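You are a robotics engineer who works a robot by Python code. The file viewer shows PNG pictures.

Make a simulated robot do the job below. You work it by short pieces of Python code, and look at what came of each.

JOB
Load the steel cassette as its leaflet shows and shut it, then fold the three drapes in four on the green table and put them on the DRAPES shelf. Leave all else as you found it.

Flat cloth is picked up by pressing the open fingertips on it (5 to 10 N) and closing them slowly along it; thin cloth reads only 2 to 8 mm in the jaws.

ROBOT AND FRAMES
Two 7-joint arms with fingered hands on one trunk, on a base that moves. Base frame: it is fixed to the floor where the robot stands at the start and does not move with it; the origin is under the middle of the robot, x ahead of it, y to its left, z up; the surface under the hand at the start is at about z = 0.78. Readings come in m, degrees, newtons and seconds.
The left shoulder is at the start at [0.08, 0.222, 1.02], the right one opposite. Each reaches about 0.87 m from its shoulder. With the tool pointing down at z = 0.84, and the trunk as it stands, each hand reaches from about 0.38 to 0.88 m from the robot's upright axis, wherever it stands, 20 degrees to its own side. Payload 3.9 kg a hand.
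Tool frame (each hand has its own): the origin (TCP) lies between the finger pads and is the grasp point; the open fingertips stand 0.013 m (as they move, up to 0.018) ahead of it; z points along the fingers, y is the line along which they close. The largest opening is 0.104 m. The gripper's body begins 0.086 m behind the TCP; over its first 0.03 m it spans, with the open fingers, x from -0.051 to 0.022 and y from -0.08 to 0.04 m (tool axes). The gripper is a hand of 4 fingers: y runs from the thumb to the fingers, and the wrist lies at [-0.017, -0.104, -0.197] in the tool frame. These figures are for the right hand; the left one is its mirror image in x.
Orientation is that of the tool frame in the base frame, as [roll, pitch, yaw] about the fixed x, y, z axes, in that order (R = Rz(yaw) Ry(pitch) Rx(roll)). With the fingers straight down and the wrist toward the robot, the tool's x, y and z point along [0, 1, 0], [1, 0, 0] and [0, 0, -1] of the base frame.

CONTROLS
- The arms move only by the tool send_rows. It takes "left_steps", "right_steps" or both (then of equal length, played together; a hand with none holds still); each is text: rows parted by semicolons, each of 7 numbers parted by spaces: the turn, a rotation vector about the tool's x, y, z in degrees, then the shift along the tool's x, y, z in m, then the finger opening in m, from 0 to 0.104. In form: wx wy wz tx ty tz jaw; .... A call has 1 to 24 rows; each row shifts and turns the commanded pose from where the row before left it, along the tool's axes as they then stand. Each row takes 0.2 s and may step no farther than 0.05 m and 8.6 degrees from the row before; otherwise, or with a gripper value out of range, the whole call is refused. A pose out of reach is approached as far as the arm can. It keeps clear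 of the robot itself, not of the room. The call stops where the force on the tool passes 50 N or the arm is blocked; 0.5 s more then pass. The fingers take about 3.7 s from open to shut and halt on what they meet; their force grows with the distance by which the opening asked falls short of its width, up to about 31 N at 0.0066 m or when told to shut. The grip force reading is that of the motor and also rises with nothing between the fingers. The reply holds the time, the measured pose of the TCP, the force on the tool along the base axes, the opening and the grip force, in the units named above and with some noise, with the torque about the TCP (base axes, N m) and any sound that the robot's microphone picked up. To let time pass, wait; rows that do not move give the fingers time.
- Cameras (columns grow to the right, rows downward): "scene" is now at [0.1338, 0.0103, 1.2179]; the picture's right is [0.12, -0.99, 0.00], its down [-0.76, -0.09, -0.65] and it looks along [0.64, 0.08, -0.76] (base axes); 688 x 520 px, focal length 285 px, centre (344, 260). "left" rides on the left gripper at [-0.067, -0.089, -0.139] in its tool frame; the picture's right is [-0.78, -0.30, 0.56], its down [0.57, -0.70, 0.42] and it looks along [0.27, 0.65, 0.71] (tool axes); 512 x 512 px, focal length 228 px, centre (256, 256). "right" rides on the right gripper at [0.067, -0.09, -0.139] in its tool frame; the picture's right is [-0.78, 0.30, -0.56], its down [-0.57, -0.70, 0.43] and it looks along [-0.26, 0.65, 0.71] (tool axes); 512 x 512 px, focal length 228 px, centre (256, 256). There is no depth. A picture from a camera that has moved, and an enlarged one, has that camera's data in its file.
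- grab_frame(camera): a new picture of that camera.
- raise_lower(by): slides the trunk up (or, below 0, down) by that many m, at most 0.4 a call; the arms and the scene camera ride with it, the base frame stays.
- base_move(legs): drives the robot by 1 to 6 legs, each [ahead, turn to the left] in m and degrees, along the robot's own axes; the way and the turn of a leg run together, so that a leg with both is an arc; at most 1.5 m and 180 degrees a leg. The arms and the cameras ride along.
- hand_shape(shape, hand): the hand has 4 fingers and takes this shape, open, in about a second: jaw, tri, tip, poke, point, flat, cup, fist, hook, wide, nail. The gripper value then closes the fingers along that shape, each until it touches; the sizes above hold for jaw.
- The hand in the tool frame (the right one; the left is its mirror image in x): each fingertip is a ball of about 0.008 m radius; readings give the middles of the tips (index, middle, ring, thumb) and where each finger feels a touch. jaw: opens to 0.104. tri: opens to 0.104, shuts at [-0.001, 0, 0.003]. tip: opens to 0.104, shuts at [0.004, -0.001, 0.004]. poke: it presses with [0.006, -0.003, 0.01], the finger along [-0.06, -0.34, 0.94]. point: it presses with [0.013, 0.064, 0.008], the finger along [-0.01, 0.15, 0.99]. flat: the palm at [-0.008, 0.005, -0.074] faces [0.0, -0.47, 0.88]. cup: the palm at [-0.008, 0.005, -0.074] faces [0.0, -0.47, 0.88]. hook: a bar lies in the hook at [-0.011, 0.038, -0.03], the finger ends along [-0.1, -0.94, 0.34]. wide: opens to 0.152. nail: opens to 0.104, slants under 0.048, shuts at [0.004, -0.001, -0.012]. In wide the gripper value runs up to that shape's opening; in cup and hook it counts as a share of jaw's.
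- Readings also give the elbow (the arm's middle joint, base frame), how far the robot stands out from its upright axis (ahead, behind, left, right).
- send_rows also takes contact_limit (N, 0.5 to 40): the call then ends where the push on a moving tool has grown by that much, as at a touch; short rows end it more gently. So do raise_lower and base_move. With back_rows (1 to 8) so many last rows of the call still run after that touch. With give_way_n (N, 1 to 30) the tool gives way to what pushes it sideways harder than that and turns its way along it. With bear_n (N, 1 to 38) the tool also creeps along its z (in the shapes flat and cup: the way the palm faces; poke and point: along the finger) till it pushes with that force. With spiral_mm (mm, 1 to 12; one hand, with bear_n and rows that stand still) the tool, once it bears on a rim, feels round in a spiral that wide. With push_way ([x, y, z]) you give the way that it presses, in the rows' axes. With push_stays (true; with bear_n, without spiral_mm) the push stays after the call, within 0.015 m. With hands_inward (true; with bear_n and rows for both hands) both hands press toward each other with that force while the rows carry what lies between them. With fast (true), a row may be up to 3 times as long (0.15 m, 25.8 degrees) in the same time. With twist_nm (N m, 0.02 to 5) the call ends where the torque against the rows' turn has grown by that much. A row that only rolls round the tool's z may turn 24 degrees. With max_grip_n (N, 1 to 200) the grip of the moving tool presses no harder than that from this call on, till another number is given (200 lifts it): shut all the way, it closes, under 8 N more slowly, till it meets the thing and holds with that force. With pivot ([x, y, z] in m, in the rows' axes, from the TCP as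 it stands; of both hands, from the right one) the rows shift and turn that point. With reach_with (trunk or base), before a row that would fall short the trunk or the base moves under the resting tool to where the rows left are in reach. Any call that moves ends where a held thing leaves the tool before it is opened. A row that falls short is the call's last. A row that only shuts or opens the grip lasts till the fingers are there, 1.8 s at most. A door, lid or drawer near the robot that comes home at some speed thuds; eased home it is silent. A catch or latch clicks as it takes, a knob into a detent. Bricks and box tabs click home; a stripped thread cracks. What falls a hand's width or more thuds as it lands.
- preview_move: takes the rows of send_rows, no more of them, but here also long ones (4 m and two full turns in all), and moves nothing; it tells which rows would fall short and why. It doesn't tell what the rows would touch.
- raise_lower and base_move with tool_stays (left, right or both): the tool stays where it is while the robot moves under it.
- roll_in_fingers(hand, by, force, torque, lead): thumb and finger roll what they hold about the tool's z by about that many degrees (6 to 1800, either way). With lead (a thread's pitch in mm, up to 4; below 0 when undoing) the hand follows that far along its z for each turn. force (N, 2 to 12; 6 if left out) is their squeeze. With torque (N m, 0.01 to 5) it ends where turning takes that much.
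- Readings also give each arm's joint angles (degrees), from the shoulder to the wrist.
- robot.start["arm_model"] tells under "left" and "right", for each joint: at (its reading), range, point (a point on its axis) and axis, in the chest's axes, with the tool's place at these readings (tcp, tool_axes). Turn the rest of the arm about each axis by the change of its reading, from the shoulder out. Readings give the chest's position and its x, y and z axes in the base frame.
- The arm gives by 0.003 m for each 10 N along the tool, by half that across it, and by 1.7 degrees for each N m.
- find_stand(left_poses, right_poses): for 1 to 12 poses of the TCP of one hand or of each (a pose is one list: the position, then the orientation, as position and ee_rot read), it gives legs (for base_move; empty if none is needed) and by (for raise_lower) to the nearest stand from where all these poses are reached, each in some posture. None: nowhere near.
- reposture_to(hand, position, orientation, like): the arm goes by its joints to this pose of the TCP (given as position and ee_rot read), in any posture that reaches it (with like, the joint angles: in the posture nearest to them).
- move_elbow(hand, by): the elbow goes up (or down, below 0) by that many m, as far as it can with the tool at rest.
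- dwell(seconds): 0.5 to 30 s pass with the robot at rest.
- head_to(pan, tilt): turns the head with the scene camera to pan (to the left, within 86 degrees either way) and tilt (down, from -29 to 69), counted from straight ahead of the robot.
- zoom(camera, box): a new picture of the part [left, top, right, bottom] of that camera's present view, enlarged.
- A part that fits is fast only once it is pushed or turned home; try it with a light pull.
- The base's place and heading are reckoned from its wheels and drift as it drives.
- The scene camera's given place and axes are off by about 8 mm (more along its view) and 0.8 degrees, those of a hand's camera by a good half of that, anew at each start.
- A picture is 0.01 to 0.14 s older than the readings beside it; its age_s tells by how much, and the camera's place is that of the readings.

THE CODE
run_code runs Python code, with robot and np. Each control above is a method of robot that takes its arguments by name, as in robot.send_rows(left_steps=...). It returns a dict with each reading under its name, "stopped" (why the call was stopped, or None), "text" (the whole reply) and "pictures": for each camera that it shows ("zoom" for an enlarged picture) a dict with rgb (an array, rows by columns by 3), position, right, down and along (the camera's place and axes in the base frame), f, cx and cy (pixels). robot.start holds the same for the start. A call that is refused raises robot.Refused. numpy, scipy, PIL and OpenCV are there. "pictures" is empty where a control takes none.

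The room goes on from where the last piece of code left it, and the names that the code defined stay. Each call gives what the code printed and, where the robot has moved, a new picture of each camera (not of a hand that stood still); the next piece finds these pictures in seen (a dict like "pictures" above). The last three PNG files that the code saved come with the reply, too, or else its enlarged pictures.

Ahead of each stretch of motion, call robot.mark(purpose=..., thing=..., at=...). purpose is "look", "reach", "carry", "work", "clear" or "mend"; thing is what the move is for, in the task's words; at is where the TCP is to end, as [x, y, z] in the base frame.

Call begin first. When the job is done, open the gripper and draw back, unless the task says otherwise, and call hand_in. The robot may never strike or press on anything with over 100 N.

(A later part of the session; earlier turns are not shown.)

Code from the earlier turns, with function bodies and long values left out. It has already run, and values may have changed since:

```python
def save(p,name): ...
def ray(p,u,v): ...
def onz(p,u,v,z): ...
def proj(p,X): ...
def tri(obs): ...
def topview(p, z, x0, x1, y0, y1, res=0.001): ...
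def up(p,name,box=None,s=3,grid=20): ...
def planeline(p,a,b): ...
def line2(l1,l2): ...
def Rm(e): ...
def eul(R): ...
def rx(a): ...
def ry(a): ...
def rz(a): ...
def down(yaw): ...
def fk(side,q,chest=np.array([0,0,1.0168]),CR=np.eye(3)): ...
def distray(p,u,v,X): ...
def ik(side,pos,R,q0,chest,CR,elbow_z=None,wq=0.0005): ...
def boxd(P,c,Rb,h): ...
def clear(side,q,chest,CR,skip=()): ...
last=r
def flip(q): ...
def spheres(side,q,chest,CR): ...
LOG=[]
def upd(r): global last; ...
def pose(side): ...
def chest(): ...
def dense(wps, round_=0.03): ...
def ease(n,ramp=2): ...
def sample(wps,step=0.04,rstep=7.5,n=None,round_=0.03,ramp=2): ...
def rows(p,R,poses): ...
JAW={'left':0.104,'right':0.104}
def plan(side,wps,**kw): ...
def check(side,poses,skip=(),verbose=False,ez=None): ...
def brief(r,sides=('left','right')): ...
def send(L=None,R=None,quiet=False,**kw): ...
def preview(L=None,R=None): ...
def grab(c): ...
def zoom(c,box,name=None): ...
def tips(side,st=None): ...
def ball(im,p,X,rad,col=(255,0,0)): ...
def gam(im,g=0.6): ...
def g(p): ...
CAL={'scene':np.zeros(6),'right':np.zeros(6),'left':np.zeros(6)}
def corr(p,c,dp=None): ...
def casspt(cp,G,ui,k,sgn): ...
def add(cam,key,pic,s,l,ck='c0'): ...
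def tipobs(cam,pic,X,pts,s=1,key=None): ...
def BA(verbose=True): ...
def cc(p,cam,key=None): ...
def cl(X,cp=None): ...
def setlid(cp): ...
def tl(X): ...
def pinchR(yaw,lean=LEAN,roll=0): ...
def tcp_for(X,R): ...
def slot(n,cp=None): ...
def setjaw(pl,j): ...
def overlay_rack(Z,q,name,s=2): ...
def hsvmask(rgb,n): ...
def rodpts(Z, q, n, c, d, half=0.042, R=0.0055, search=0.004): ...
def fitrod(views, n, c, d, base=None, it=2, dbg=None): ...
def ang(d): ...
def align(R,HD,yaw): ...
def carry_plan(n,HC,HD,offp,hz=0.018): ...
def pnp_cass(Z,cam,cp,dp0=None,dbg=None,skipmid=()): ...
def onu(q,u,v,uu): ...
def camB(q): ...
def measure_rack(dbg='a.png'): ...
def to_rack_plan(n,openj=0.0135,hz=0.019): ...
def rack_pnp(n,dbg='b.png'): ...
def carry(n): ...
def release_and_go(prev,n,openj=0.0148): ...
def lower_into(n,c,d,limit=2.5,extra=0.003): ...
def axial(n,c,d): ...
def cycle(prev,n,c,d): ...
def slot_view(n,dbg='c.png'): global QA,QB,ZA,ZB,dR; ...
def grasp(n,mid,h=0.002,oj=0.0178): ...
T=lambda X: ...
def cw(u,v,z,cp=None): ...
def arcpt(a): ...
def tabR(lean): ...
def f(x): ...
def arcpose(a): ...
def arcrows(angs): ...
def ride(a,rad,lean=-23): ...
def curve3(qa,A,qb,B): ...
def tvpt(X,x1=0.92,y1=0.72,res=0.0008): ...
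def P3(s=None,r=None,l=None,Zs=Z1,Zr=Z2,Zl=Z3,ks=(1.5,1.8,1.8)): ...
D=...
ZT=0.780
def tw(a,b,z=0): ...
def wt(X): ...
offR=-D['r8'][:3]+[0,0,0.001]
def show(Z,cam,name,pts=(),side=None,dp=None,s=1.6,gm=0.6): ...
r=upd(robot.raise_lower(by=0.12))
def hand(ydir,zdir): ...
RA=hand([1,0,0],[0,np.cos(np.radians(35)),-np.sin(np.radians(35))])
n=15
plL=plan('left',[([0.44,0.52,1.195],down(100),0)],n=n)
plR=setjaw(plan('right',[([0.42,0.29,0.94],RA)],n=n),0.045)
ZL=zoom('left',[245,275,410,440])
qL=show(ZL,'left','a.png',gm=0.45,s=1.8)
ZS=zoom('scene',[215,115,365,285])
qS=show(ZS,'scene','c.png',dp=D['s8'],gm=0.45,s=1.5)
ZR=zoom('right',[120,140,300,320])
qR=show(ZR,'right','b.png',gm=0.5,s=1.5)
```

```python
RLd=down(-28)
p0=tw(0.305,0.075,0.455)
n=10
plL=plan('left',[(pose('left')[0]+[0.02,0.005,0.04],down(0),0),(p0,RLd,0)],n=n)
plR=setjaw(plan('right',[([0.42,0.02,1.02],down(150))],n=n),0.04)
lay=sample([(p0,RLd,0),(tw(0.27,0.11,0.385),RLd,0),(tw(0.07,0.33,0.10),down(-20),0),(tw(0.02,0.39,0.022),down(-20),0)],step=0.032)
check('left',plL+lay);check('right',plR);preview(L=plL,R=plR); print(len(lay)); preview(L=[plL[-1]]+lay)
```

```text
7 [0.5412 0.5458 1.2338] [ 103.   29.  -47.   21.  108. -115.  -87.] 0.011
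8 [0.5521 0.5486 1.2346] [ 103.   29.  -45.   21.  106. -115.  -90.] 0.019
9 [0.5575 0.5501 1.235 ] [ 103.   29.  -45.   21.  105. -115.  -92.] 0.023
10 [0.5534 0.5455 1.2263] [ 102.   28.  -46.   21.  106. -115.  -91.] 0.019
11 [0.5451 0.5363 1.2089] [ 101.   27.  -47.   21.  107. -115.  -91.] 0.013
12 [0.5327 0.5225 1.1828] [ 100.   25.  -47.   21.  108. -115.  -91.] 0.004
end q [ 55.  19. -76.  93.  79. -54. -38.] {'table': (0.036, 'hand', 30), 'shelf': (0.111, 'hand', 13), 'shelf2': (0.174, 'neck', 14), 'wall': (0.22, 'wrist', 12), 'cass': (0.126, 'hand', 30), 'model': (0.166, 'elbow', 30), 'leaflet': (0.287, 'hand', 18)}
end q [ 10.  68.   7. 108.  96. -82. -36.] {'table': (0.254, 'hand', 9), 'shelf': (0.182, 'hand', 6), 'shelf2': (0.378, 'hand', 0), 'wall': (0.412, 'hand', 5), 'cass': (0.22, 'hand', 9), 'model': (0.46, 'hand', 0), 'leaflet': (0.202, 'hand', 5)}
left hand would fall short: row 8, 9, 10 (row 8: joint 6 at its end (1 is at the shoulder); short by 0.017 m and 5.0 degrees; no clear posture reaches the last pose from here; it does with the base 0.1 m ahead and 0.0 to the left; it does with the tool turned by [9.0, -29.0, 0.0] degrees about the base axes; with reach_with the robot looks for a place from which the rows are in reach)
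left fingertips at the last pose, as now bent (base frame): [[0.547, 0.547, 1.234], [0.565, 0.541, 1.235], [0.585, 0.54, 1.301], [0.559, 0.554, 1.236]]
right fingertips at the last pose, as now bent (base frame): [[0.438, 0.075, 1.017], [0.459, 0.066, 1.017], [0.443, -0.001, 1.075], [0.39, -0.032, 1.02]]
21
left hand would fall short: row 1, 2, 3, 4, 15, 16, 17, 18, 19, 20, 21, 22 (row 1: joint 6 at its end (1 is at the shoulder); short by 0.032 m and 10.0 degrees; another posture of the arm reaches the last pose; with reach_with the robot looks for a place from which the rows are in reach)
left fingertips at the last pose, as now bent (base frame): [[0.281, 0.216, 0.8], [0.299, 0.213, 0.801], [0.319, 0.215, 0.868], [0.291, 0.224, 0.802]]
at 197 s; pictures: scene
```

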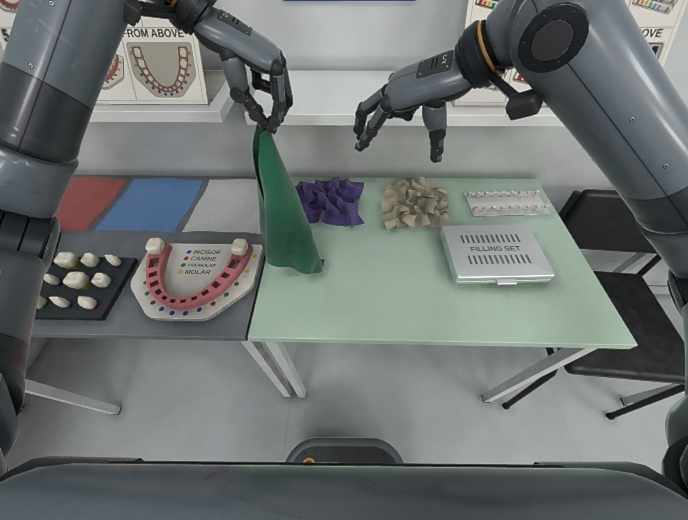

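```python
def lean(R,a): return ry(a)@R
RLd=lean(down(-22),-28); RLe=lean(down(-12),-15)
plL=plan('left',[(pose('left')[0]+[0.02,0.005,0.04],lean(down(2),-8),0),(p0,RLd,0)],n=n)
lay=sample([(p0,RLd,0),(tw(0.27,0.11,0.385),RLd,0),(tw(0.07,0.33,0.10),RLe,0),(tw(0.022,0.388,0.024),RLe,0)],step=0.032)
check('left',plL+lay); preview(L=(plL+lay)[::2]+[lay[-1]],R=(plR+[plR[-1]]*len(lay))[::2]+[plR[-1]])
```

```text
end q [ 34.  16. -67. 103.  40. -62. -31.] {'table': (0.039, 'hand', 30), 'shelf': (0.126, 'hand', 13), 'shelf2': (0.19, 'hand', 11), 'wall': (0.29, 'hand', 9), 'cass': (0.135, 'hand', 30), 'model': (0.138, 'elbow', 28), 'leaflet': (0.299, 'hand', 19)}
every row is in reach
left fingertips at the last pose, as now bent (base frame): [[0.284, 0.217, 0.8], [0.302, 0.216, 0.806], [0.304, 0.221, 0.875], [0.293, 0.226, 0.804]]
right fingertips at the last pose, as now bent (base frame): [[0.438, 0.075, 1.018], [0.459, 0.066, 1.017], [0.443, -0.001, 1.075], [0.39, -0.032, 1.02]]
at 199 s; pictures: scene
```

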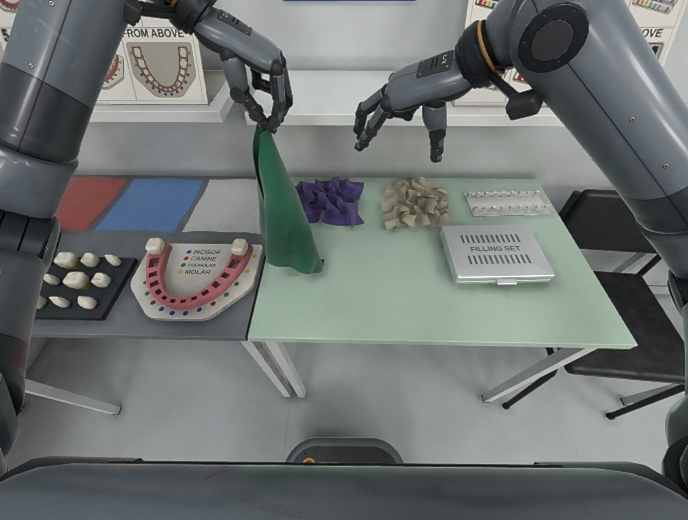

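```python
robot.mark(purpose='work',thing='green drape',at=list(lay[-1][0]))
r=send(L=plL,R=plR)
ZS=zoom('scene',[215,85,365,285]); qS=show(ZS,'scene','c.png',dp=D['s8'],gm=0.45,s=1.5)
```

```text
t=201.4 stop=stopped in row 9 (left hand): the held thing left the tool; the commanded pose is now the measured one
 left p=[0.5491, 0.5475, 1.2362] rot=[-170.3, -24.8, -21.9] F=[-0.3, -0.3, 0.3] M=[0.09, -0.07, 0.01] open=0.0 grip=3.0 q=[78.6, 41.4, -23.8, 70.6, 91.3, -101.6, -76.0] elbow=[0.2231, 0.713, 1.237]
 right p=[0.4208, 0.0366, 1.0299] rot=[179.6, 0.7, 151.3] F=[0.1, 0.2, 0.0] M=[-0.03, 0.02, 0.0] open=0.0398 grip=0.2 q=[10.9, 69.6, 6.0, 109.9, 97.1, -80.8, -34.5] elbow=[0.049, -0.12, 1.1261]
  | left joints allow a turn about the tool's z of: [100.0, -230.0]
  | right joints allow a turn about the tool's z of: [180.0, -150.0]
  | stopped in row 9 (left hand): the held thing left the tool; the commanded pose is now the measured one
at 202 s; pictures: scene, right, left, c.png
```

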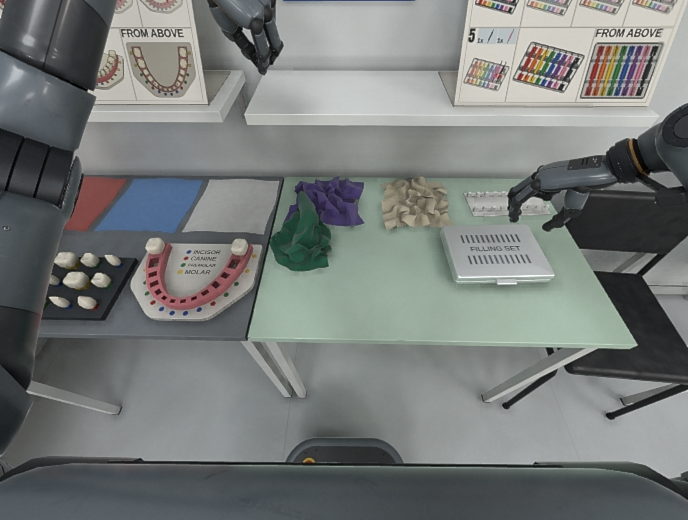

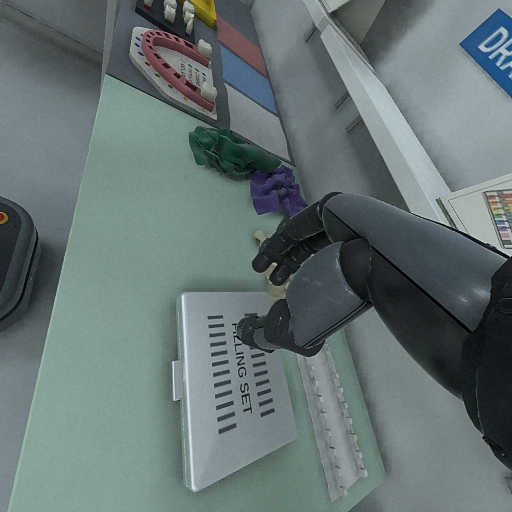

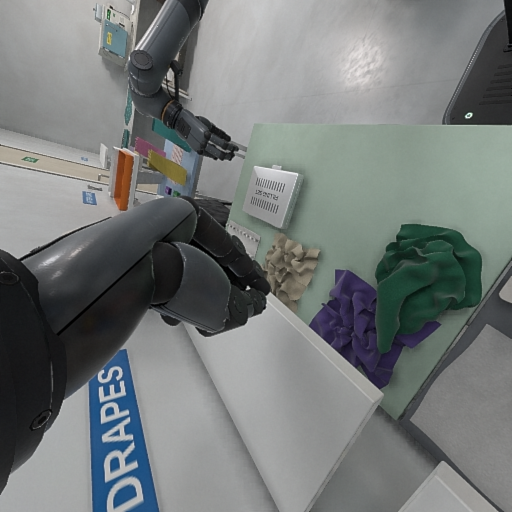

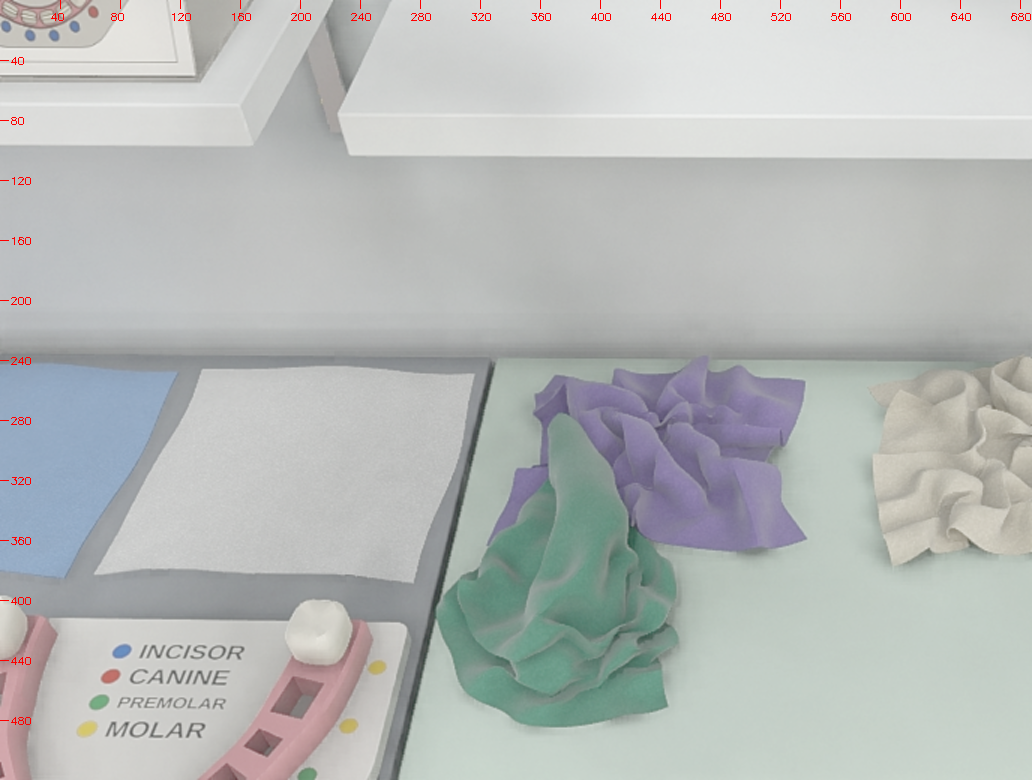

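```python
for t in LOG[-6:]:
    print(' / '.join(l for l in t.split('\n') if l.startswith(('t:','left_open','left_grip','left_fingertips','left_touch','heard'))))
ZL=zoom('left',[355,205,505,365]); qL=show(ZL,'left','a.png',gm=0.5,s=1.8)
ZS=zoom('scene',[255,185,360,280]); qS=show(ZS,'scene','c.png',dp=D['s8'],gm=0.5,s=1.5)
ZR=zoom('right',[180,105,300,225]); qR=show(ZR,'right','b.png',gm=0.5,s=1.8)
```

```text
t: 176.1 / left_opening: 0.0337 / left_grip_force: 0.1 / left_fingertips: [[-0.0087, 0.0248, 0.0034], [0.0104, 0.025, 0.004], [0.0301, -0.0073, -0.0539], [-0.0005, -0.0264, 0.0032]]
t: 177.2 / left_opening: 0.0335 / left_grip_force: 0.1 / left_fingertips: [[-0.0087, 0.0248, 0.0034], [0.0104, 0.025, 0.004], [0.0301, -0.0073, -0.0539], [-0.0005, -0.0264, 0.0032]]
t: 179.6 / left_opening: 0.0049 / left_grip_force: 25.0 / left_fingertips: [[-0.0081, 0.0081, 0.0026], [0.0111, 0.005, 0.0011], [0.0302, -0.0055, -0.0638], [-0.001, -0.0041, 0.0013]]
t: 180.8 / left_opening: 0.0009 / left_grip_force: 24.9 / left_fingertips: [[-0.0069, 0.0064, 0.0036], [0.0106, 0.0041, 0.0009], [0.0302, -0.0055, -0.0638], [-0.001, -0.0041, 0.0013]]
t: 184.3 / left_opening: 0.0 / left_grip_force: 25.2 / left_fingertips: [[-0.0069, 0.0064, 0.0036], [0.011, 0.0033, 0.0019], [0.0302, -0.0055, -0.0638], [-0.001, -0.0041, 0.0013]]
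t: 201.4 / left_opening: 0.0 / left_grip_force: 3.0 / left_fingertips: [[-0.007, 0.0055, 0.0042], [0.0112, 0.0025, 0.0005], [0.0303, -0.0041, -0.0661], [-0.0001, -0.0008, 0.0007]]
at 202 s; pictures: a.png, c.png, b.png
```

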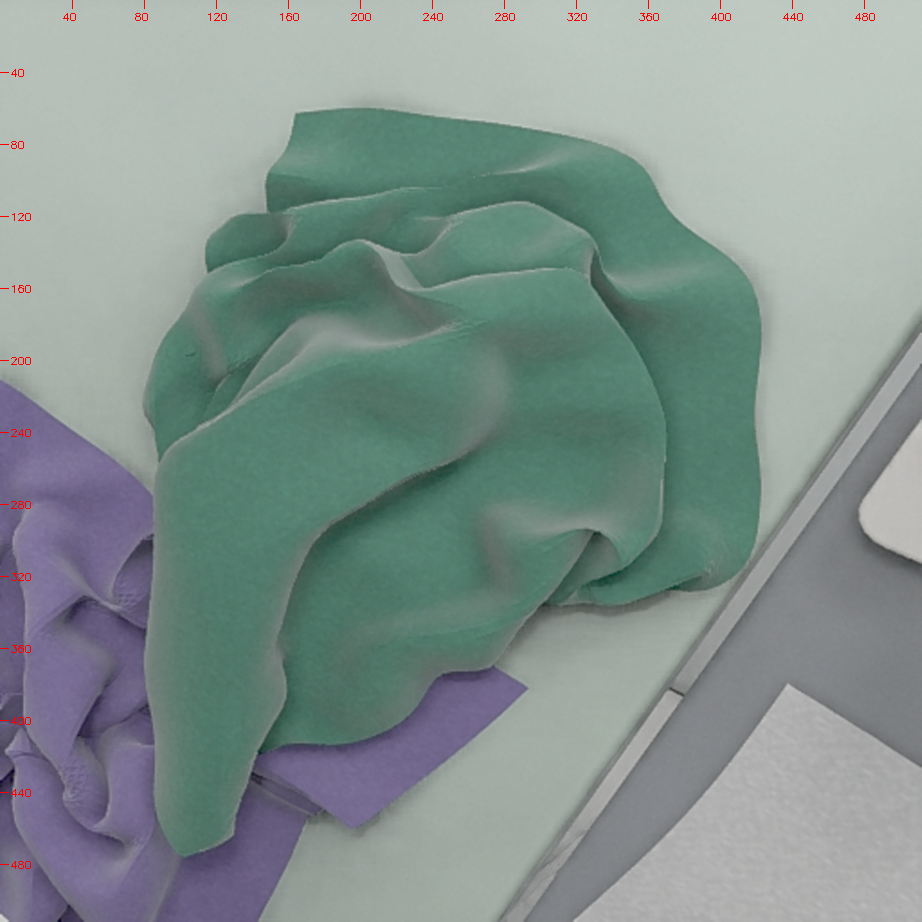

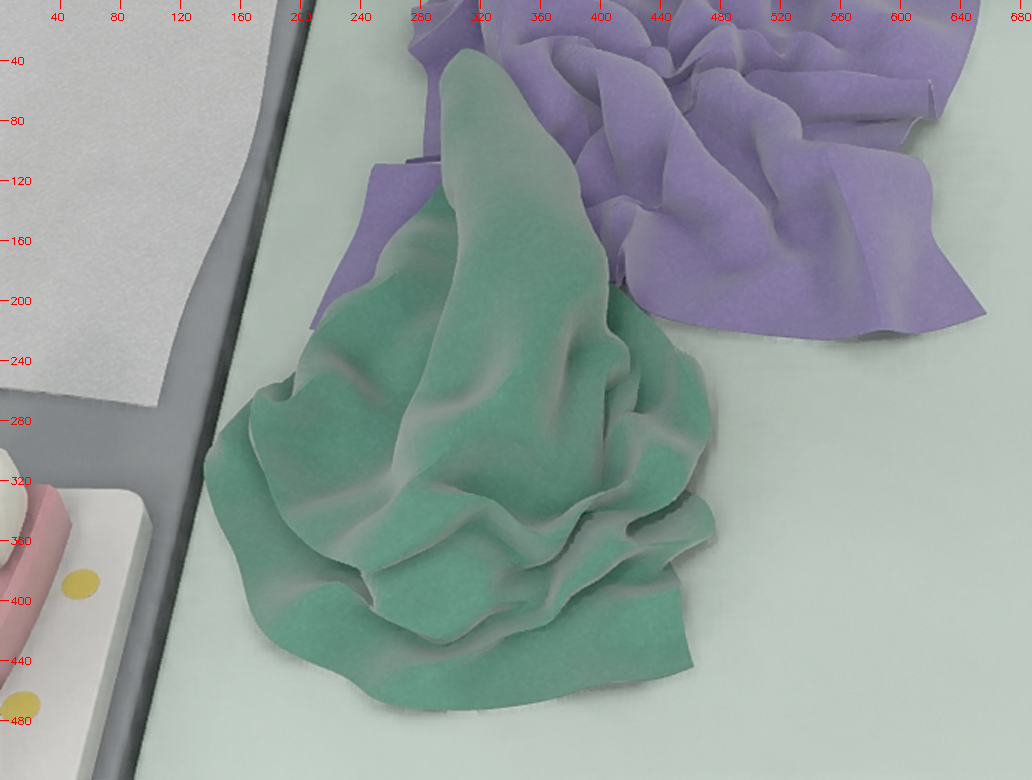

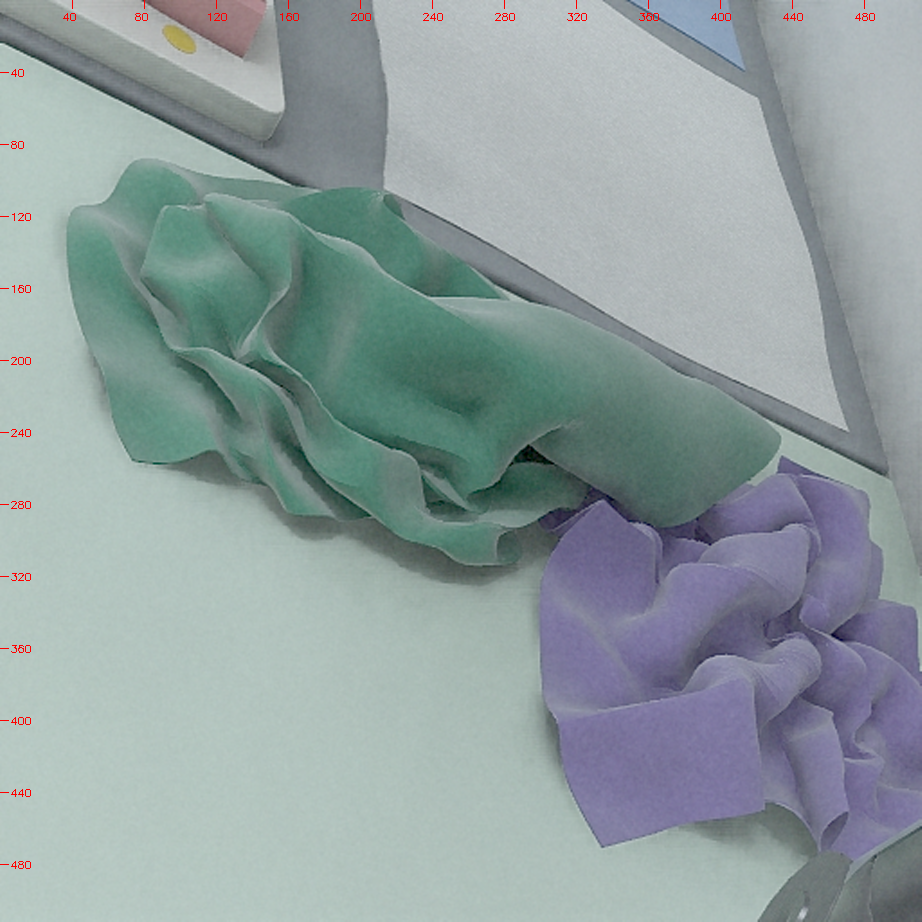

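```python
Bn,e=tri([(qL,165,63),(qS,462,443),(qR,74,255)]); print(Bn,e,wt(Bn))
edgeS=[(462,443),(400,458),(330,470),(280,472),(250,465),(215,445),(178,425),(160,385),(143,345),(136,310),(146,288),(170,262),(190,255)]
E=np.array([onz(qS,u,v,0.783) for u,v in edgeS]); cum=np.r_[0,np.cumsum(np.linalg.norm(np.diff(E,axis=0),axis=1))]
for X,c_ in zip(E,cum): print(wt(X),round(c_,3),proj(qL,X).round(0))
Z=zoom('left',[440,280,500,340]); show(Z,'left','a.png',gm=0.45)
Z=zoom('scene',[266,225,296,255]); show(Z,'scene','b.png',gm=0.45)
Z=zoom('scene',[305,235,345,275]); show(Z,'scene','c.png',gm=0.45);
```

```text
[0.4635 0.4445 0.7822] [0.0026, 0.0038, 0.0028] [0.2056 0.1755 0.0022]
[0.2074 0.1787 0.003 ] 0.0 [156.  61.]
[0.1978 0.1482 0.003 ] 0.032 [208.  62.]
[0.1901 0.114  0.003 ] 0.067 [272.  68.]
[0.1886 0.0893 0.003 ] 0.092 [319.  80.]
[0.1926 0.0739 0.003 ] 0.108 [346.  95.]
[0.2046 0.0547 0.003 ] 0.13 [374. 126.]
[0.2168 0.0341 0.003 ] 0.154 [406. 160.]
[0.2424 0.0207 0.003 ] 0.183 [408. 212.]
[0.269  0.0073 0.003 ] 0.213 [410. 265.]
[ 0.2932 -0.0006  0.003 ] 0.238 [402. 310.]
[0.309  0.0021 0.003 ] 0.254 [380. 331.]
[0.3281 0.0121 0.003 ] 0.276 [340. 348.]
[0.3335 0.0223 0.003 ] 0.288 [315. 345.]
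at 202 s; pictures: a.png, b.png, c.png
```

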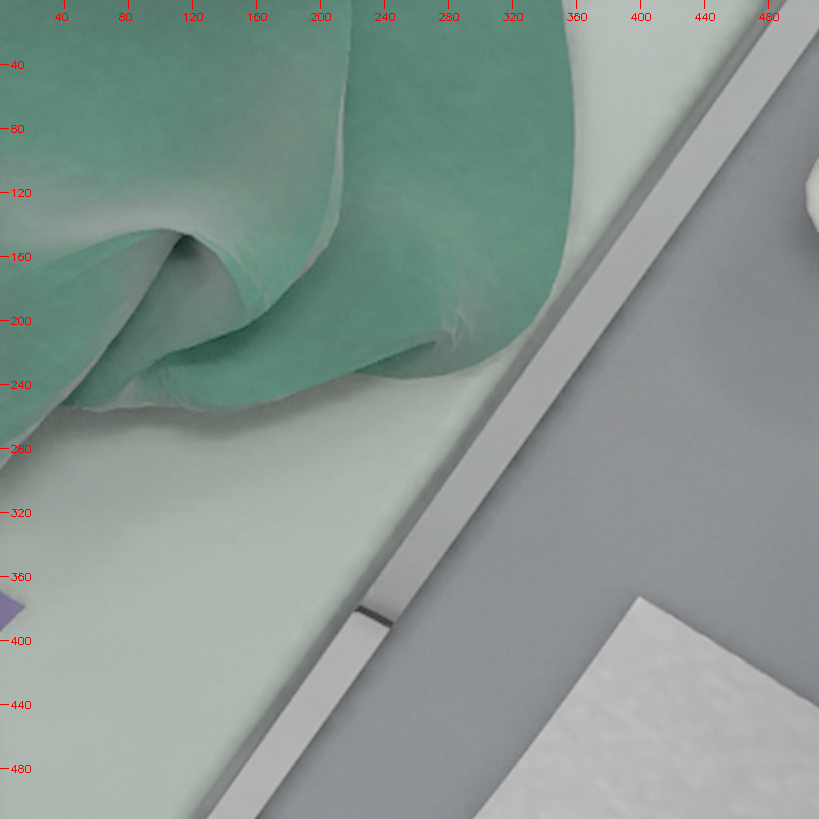

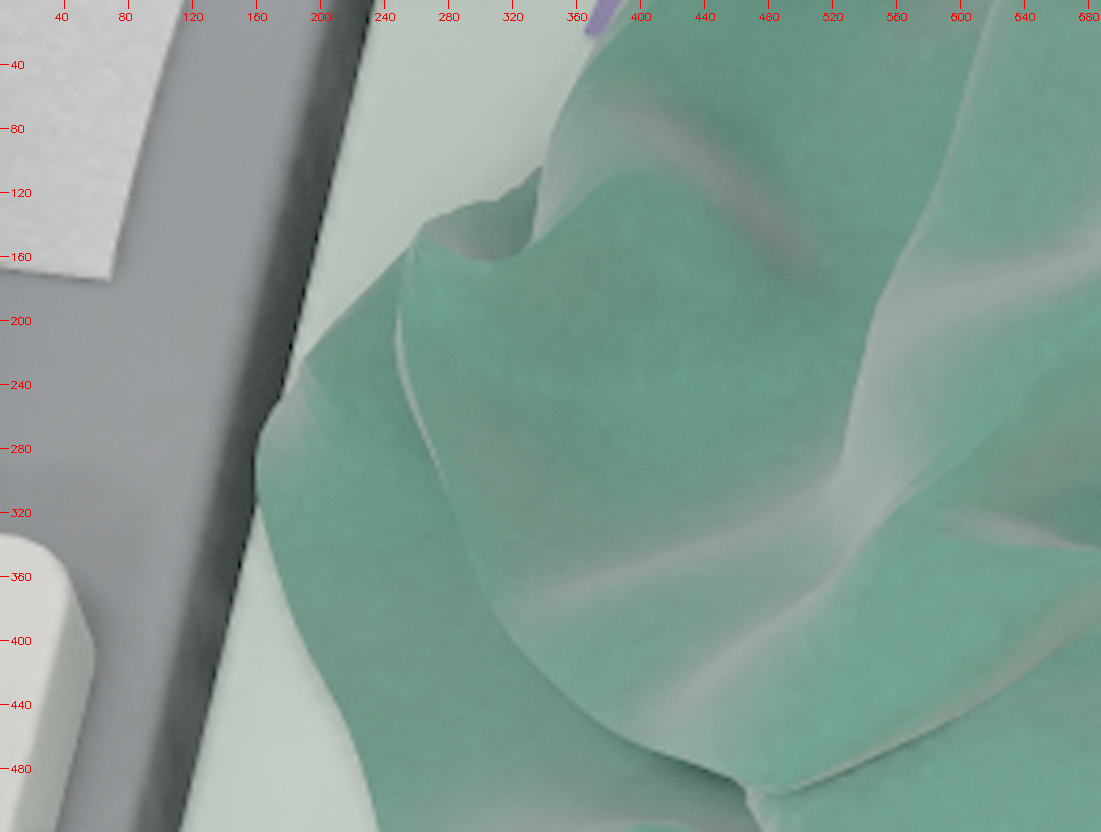

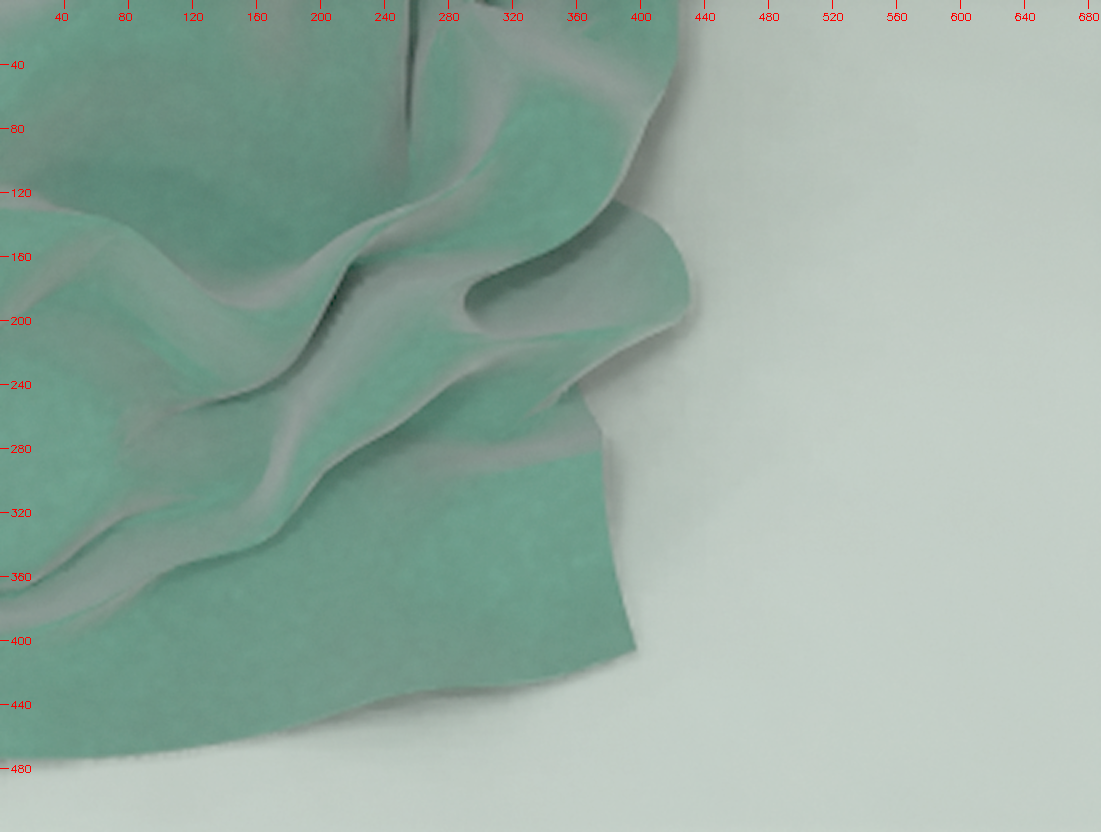

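```python
for uv in [(160,340),(240,278),(60,372)]: print(wt(onz(corr(Z,CAL['scene'],D['s8']),*uv,0.786)))
Rg=down(186); P=tw(0.212,0.140,0.0)
n=16
plR=setjaw(plan('right',[(P+[-0.01,-0.04,0.09],Rg),(P+[0,0,0.035]+offR,Rg)],n=n),0.04)
plL=setjaw(plan('left',[(tw(0.13,-0.04,0.2),down(15))],n=n),0.04)
check('left',plL);check('right',plR)
robot.mark(purpose='mend',thing='green drape',at=list(P+[0,0,0.012]))
r=send(L=plL,R=plR)
ZR=zoom('right',[150,200,350,400]); 
T=tips('right'); qR=show(ZR,'right','b.png',[np.r_[X[:2],0.781] for X in T[[0,1,3]]],'right')
```

```text
[0.2209 0.1277 0.006 ]
[0.2379 0.1435 0.006 ]
[0.2122 0.1072 0.006 ]
end q [ 19.  60.  -7. 112.  94. -86. -44.] {'table': (0.214, 'hand', 15), 'shelf': (0.132, 'hand', 5), 'shelf2': (0.151, 'hand', 6), 'wall': (0.299, 'hand', 0), 'cass': (0.534, 'hand', 11), 'model': (0.149, 'hand', 15), 'leaflet': (0.358, 'hand', 0)}
end q [ 52.  13. -48.  64.  74. -66. -50.] {'table': (0.051, 'hand', 15), 'shelf': (0.109, 'wrist', 13), 'shelf2': (0.252, 'hand', 13), 'wall': (0.328, 'wrist', 15), 'cass': (0.189, 'hand', 4), 'model': (0.11, 'hand', 15), 'leaflet': (0.175, 'wrist', 9)}
t=205.2 stop=None
 left p=[0.3769, 0.6567, 0.9795] rot=[179.9, -0.2, 15.0] F=[-0.2, 0.1, -0.3] M=[-0.04, -0.04, 0.02] open=0.0421 grip=0.0 q=[19.1, 59.9, -7.3, 112.0, 94.4, -85.0, -44.3] elbow=[0.0319, 0.8379, 1.089]
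 right p=[0.4651, 0.4796, 0.8167] rot=[179.9, -0.1, -173.9] F=[0.2, 0.2, 0.0] M=[-0.02, 0.02, 0.01] open=0.0398 grip=0.2 q=[52.0, 12.8, -48.5, 64.4, 74.6, -65.5, -50.4] elbow=[0.2211, 0.157, 1.0562]
  | left joints allow a turn about the tool's z of: [150.0, -180.0]
  | right joints allow a turn about the tool's z of: [120.0, -20.0]
at 205 s; pictures: scene, right, left, b.png
```

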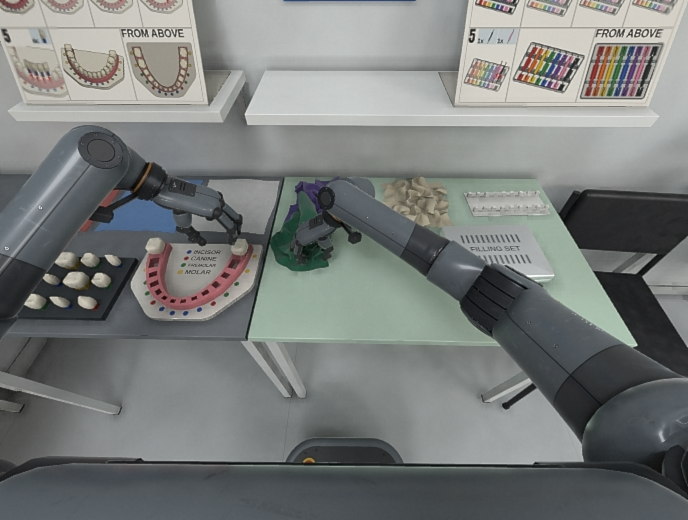

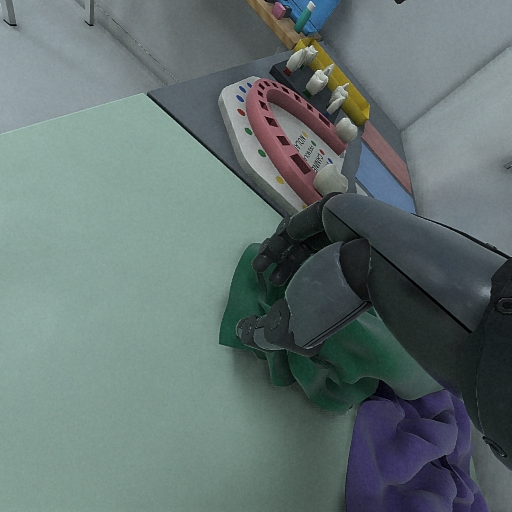

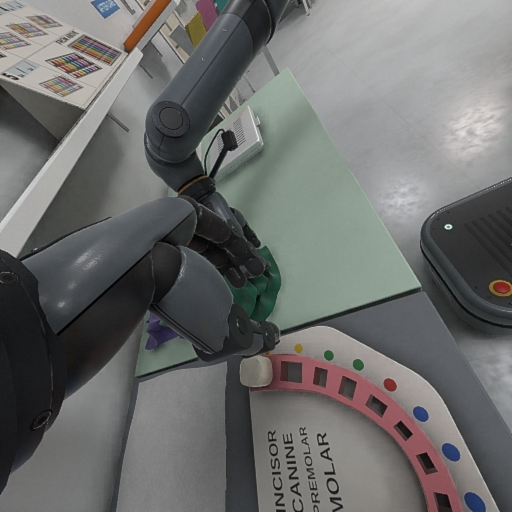

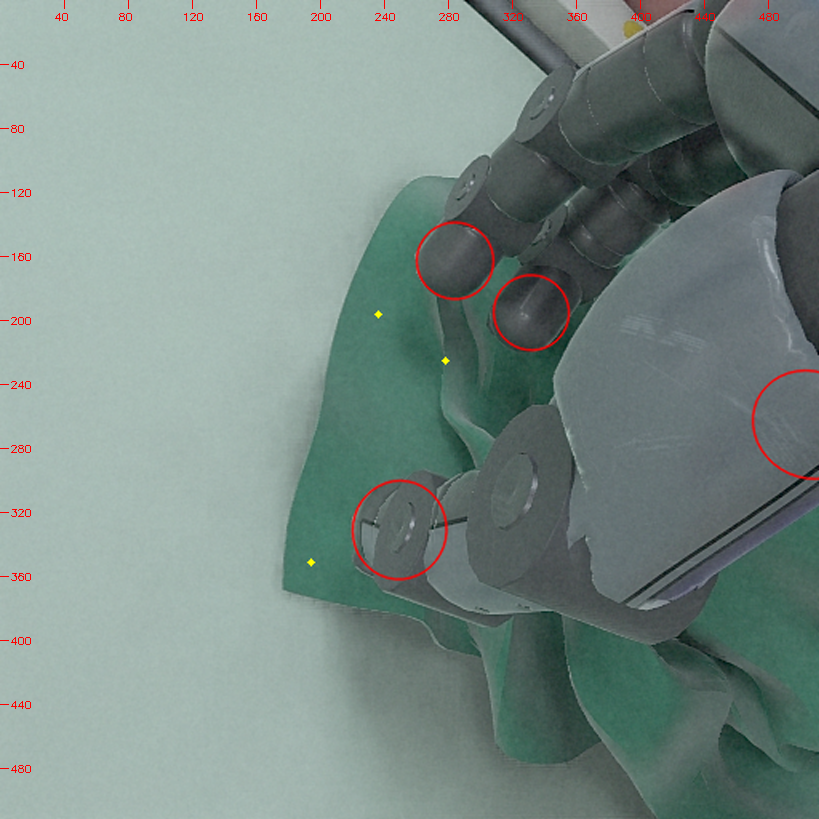

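```python
import inspect
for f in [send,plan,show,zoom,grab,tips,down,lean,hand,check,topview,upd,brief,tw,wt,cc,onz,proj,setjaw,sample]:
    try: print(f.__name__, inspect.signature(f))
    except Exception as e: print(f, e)
print(JAW, pose('right')[0], pose('left')[0])
Z=grab('scene'); save(Z['rgb'],'s0.png') if False else None
print(type(Z), Z.keys())
```

```text
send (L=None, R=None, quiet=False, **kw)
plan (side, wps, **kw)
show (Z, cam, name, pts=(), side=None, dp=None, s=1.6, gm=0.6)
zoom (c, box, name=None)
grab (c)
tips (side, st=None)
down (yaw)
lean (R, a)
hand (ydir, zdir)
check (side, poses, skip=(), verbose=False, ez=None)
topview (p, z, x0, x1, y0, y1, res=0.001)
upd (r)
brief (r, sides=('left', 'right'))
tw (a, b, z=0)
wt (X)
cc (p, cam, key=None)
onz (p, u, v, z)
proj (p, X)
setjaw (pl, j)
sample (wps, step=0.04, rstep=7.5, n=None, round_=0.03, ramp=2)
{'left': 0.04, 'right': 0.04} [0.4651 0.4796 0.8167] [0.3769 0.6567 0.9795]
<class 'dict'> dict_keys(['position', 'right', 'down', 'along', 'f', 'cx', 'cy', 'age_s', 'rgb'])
at 205 s; pictures: none, as the robot has not moved
```

```python
Zs=grab('scene'); qs=show(Zs,'scene','s_now.png',dp=D['s8'])
Zr=grab('right'); qr=show(Zr,'right','r_now.png')
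Zl=grab('left'); ql=show(Zl,'left','l_now.png')
```

```text
at 205 s; pictures: s_now.png, r_now.png, l_now.png
```

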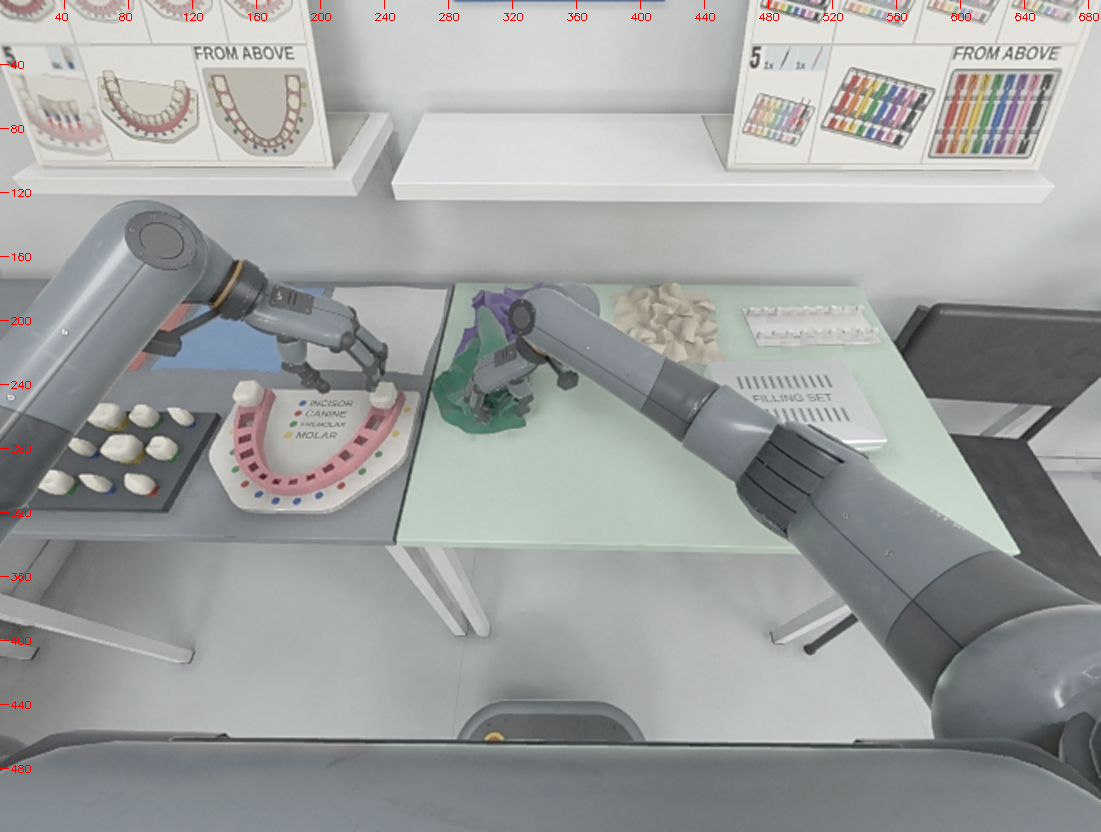

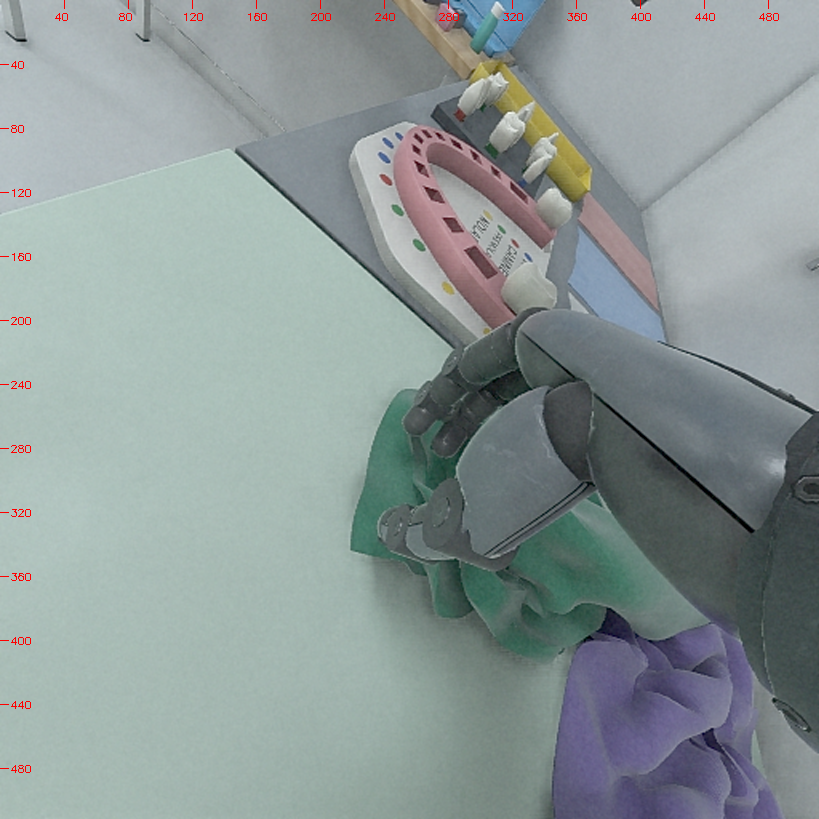

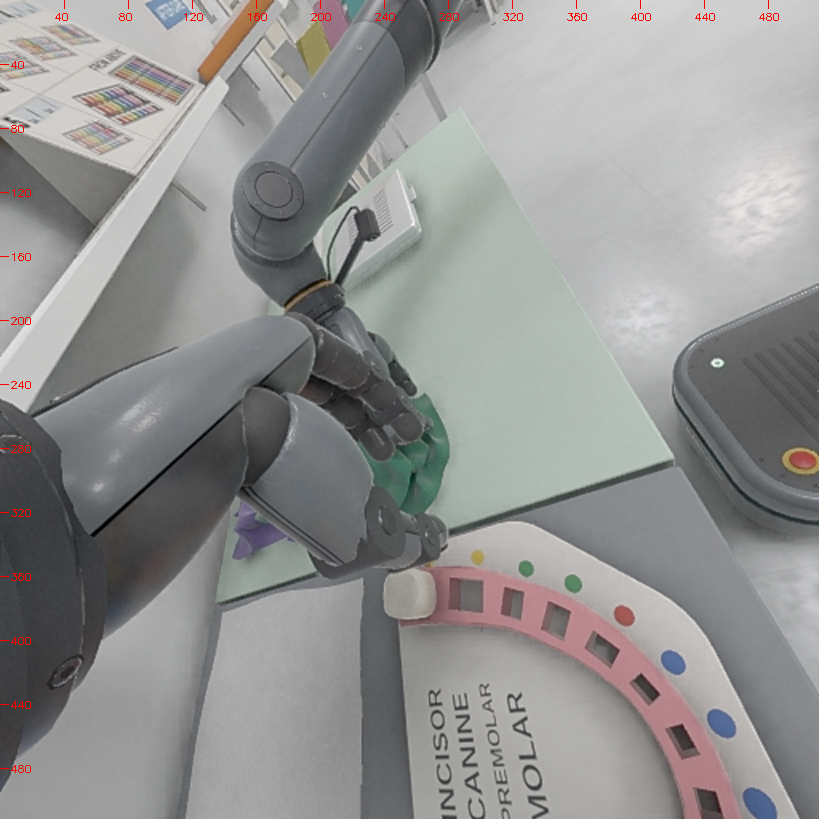

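```python
Z=zoom('right',[190,220,350,380])
T=tips('right'); print(T)
pts=[np.array([t[0],t[1],ZT+0.002]) for t in T]
q=show(Z,'right','z.png',pts=pts,side='right')
print(last['right_fingertips'])
```

```text
[[0.4528 0.5067 0.8126]
 [0.4732 0.5093 0.8133]
 [0.4961 0.476  0.8706]
 [0.4678 0.4505 0.8135]]
[[0.0093, 0.0282, 0.0042], [-0.0112, 0.0287, 0.0034], [-0.0303, -0.0068, -0.054], [0.0004, -0.0292, 0.0031]]
at 205 s; pictures: z.png
```

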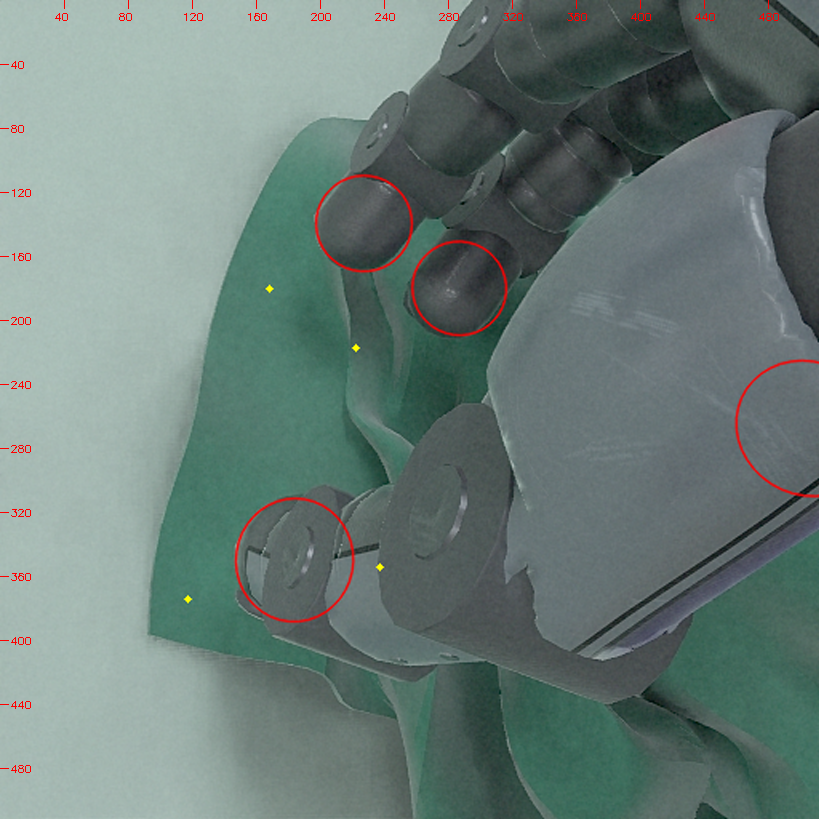

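```python
robot.mark(purpose='mend',thing='green drape',at=[0.4625,0.4812,0.793])
R=down(191)
r=send(R=plan('right',[([0.4625,0.4812,0.800],R,0.04)],n=2),quiet=True)
r=send(R=[(np.array([0.4625,0.4812,0.795]),R,0.04),(np.array([0.4625,0.4812,0.790]),R,0.04)],contact_limit=3)
print(tips('right'))
Z=zoom('right',[190,220,350,380]); q=show(Z,'right','z.png',side='right')
```

```text
t=207.0 stop=stopped in row 2 (right hand): the force on the tool changed by as much as was asked; the commanded pose now lies on the row's line, as far along as the tool got
 right p=[0.4622, 0.4815, 0.7984] rot=[179.9, 0.1, -168.8] F=[0.2, 0.3, 0.2] M=[-0.03, 0.02, 0.01] open=0.0398 grip=0.1 q=[53.3, 10.0, -48.7, 57.9, 77.3, -66.3, -59.0] elbow=[0.2218, 0.1731, 1.0588]
  | right joints allow a turn about the tool's z of: [120.0, -20.0]
  | stopped in row 2 (right hand): the force on the tool changed by as much as was asked; the commanded pose now lies on the row's line, as far along as the tool got
[[0.4476 0.5074 0.7942]
 [0.4676 0.5118 0.7951]
 [0.4932 0.4806 0.8524]
 [0.4675 0.4528 0.7952]]
at 207 s; pictures: scene, right, z.png
```

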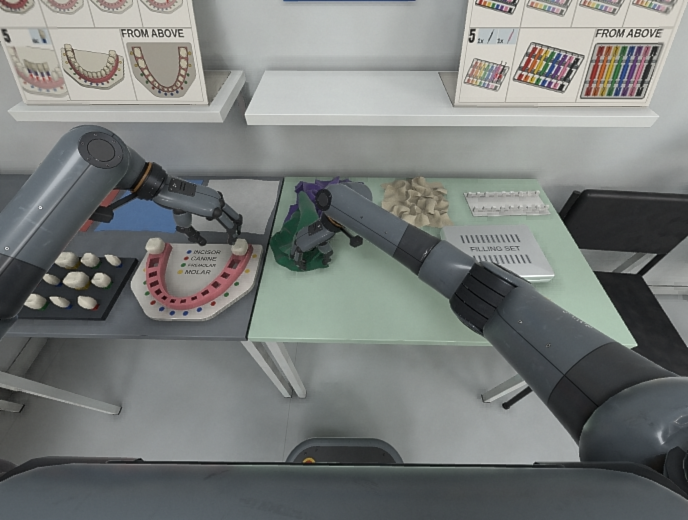

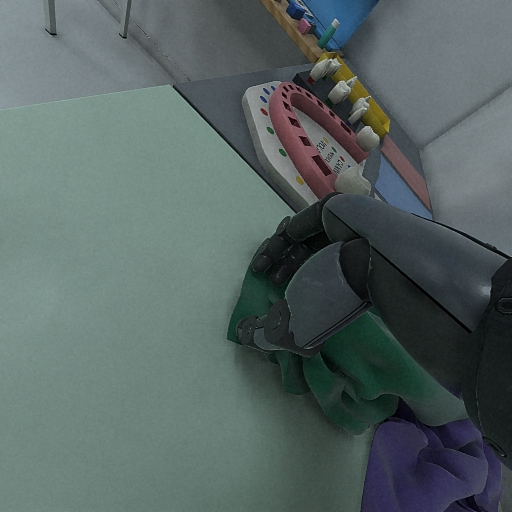

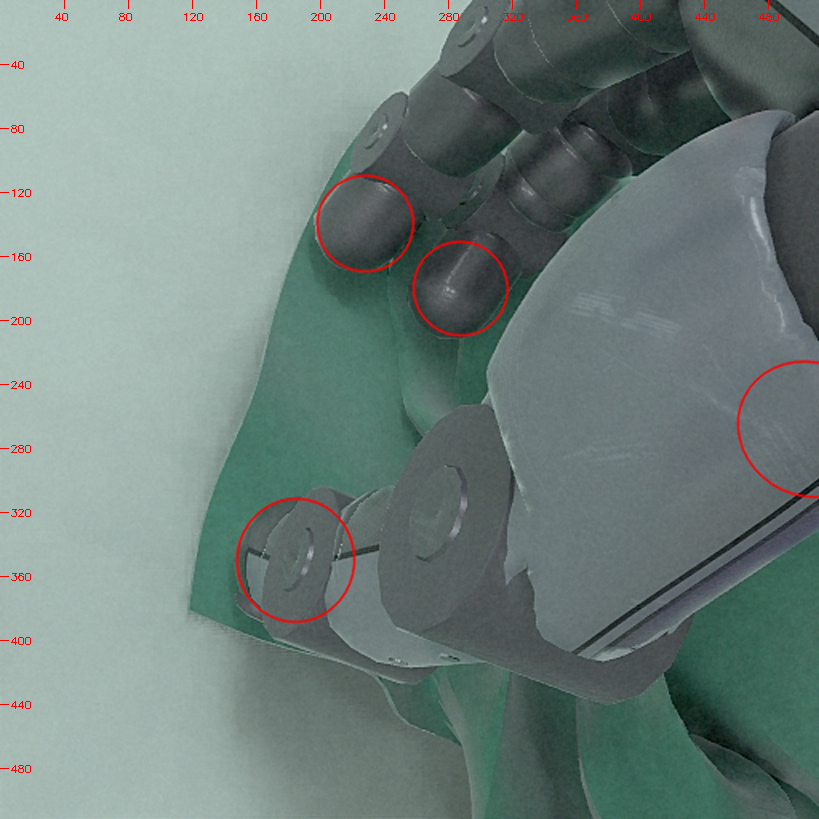

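```python
p,R=pose('right')
r=send(R=[(p,R,0.04)]*4,bear_n=7)
print(tips('right'))
Z=zoom('right',[190,220,350,380]); q=show(Z,'right','z.png',side='right')
```

```text
t=207.9 stop=None
 right p=[0.4619, 0.4823, 0.7979] rot=[180.0, 0.2, -168.7] F=[-0.1, 0.4, 5.8] M=[0.11, 0.1, 0.02] open=0.0401 grip=0.0 q=[53.4, 9.7, -48.8, 57.5, 77.3, -66.2, -59.2] elbow=[0.222, 0.174, 1.0589]
  | left_mean force: [-0.09, 0.24, -0.3]
  | right_mean force: [0.03, 0.01, 5.31]
  | right joints allow a turn about the tool's z of: [120.0, -10.0]
[[0.4476 0.5069 0.7936]
 [0.4673 0.5126 0.7945]
 [0.4928 0.4815 0.852 ]
 [0.4672 0.4536 0.7948]]
at 208 s; pictures: scene, z.png
```

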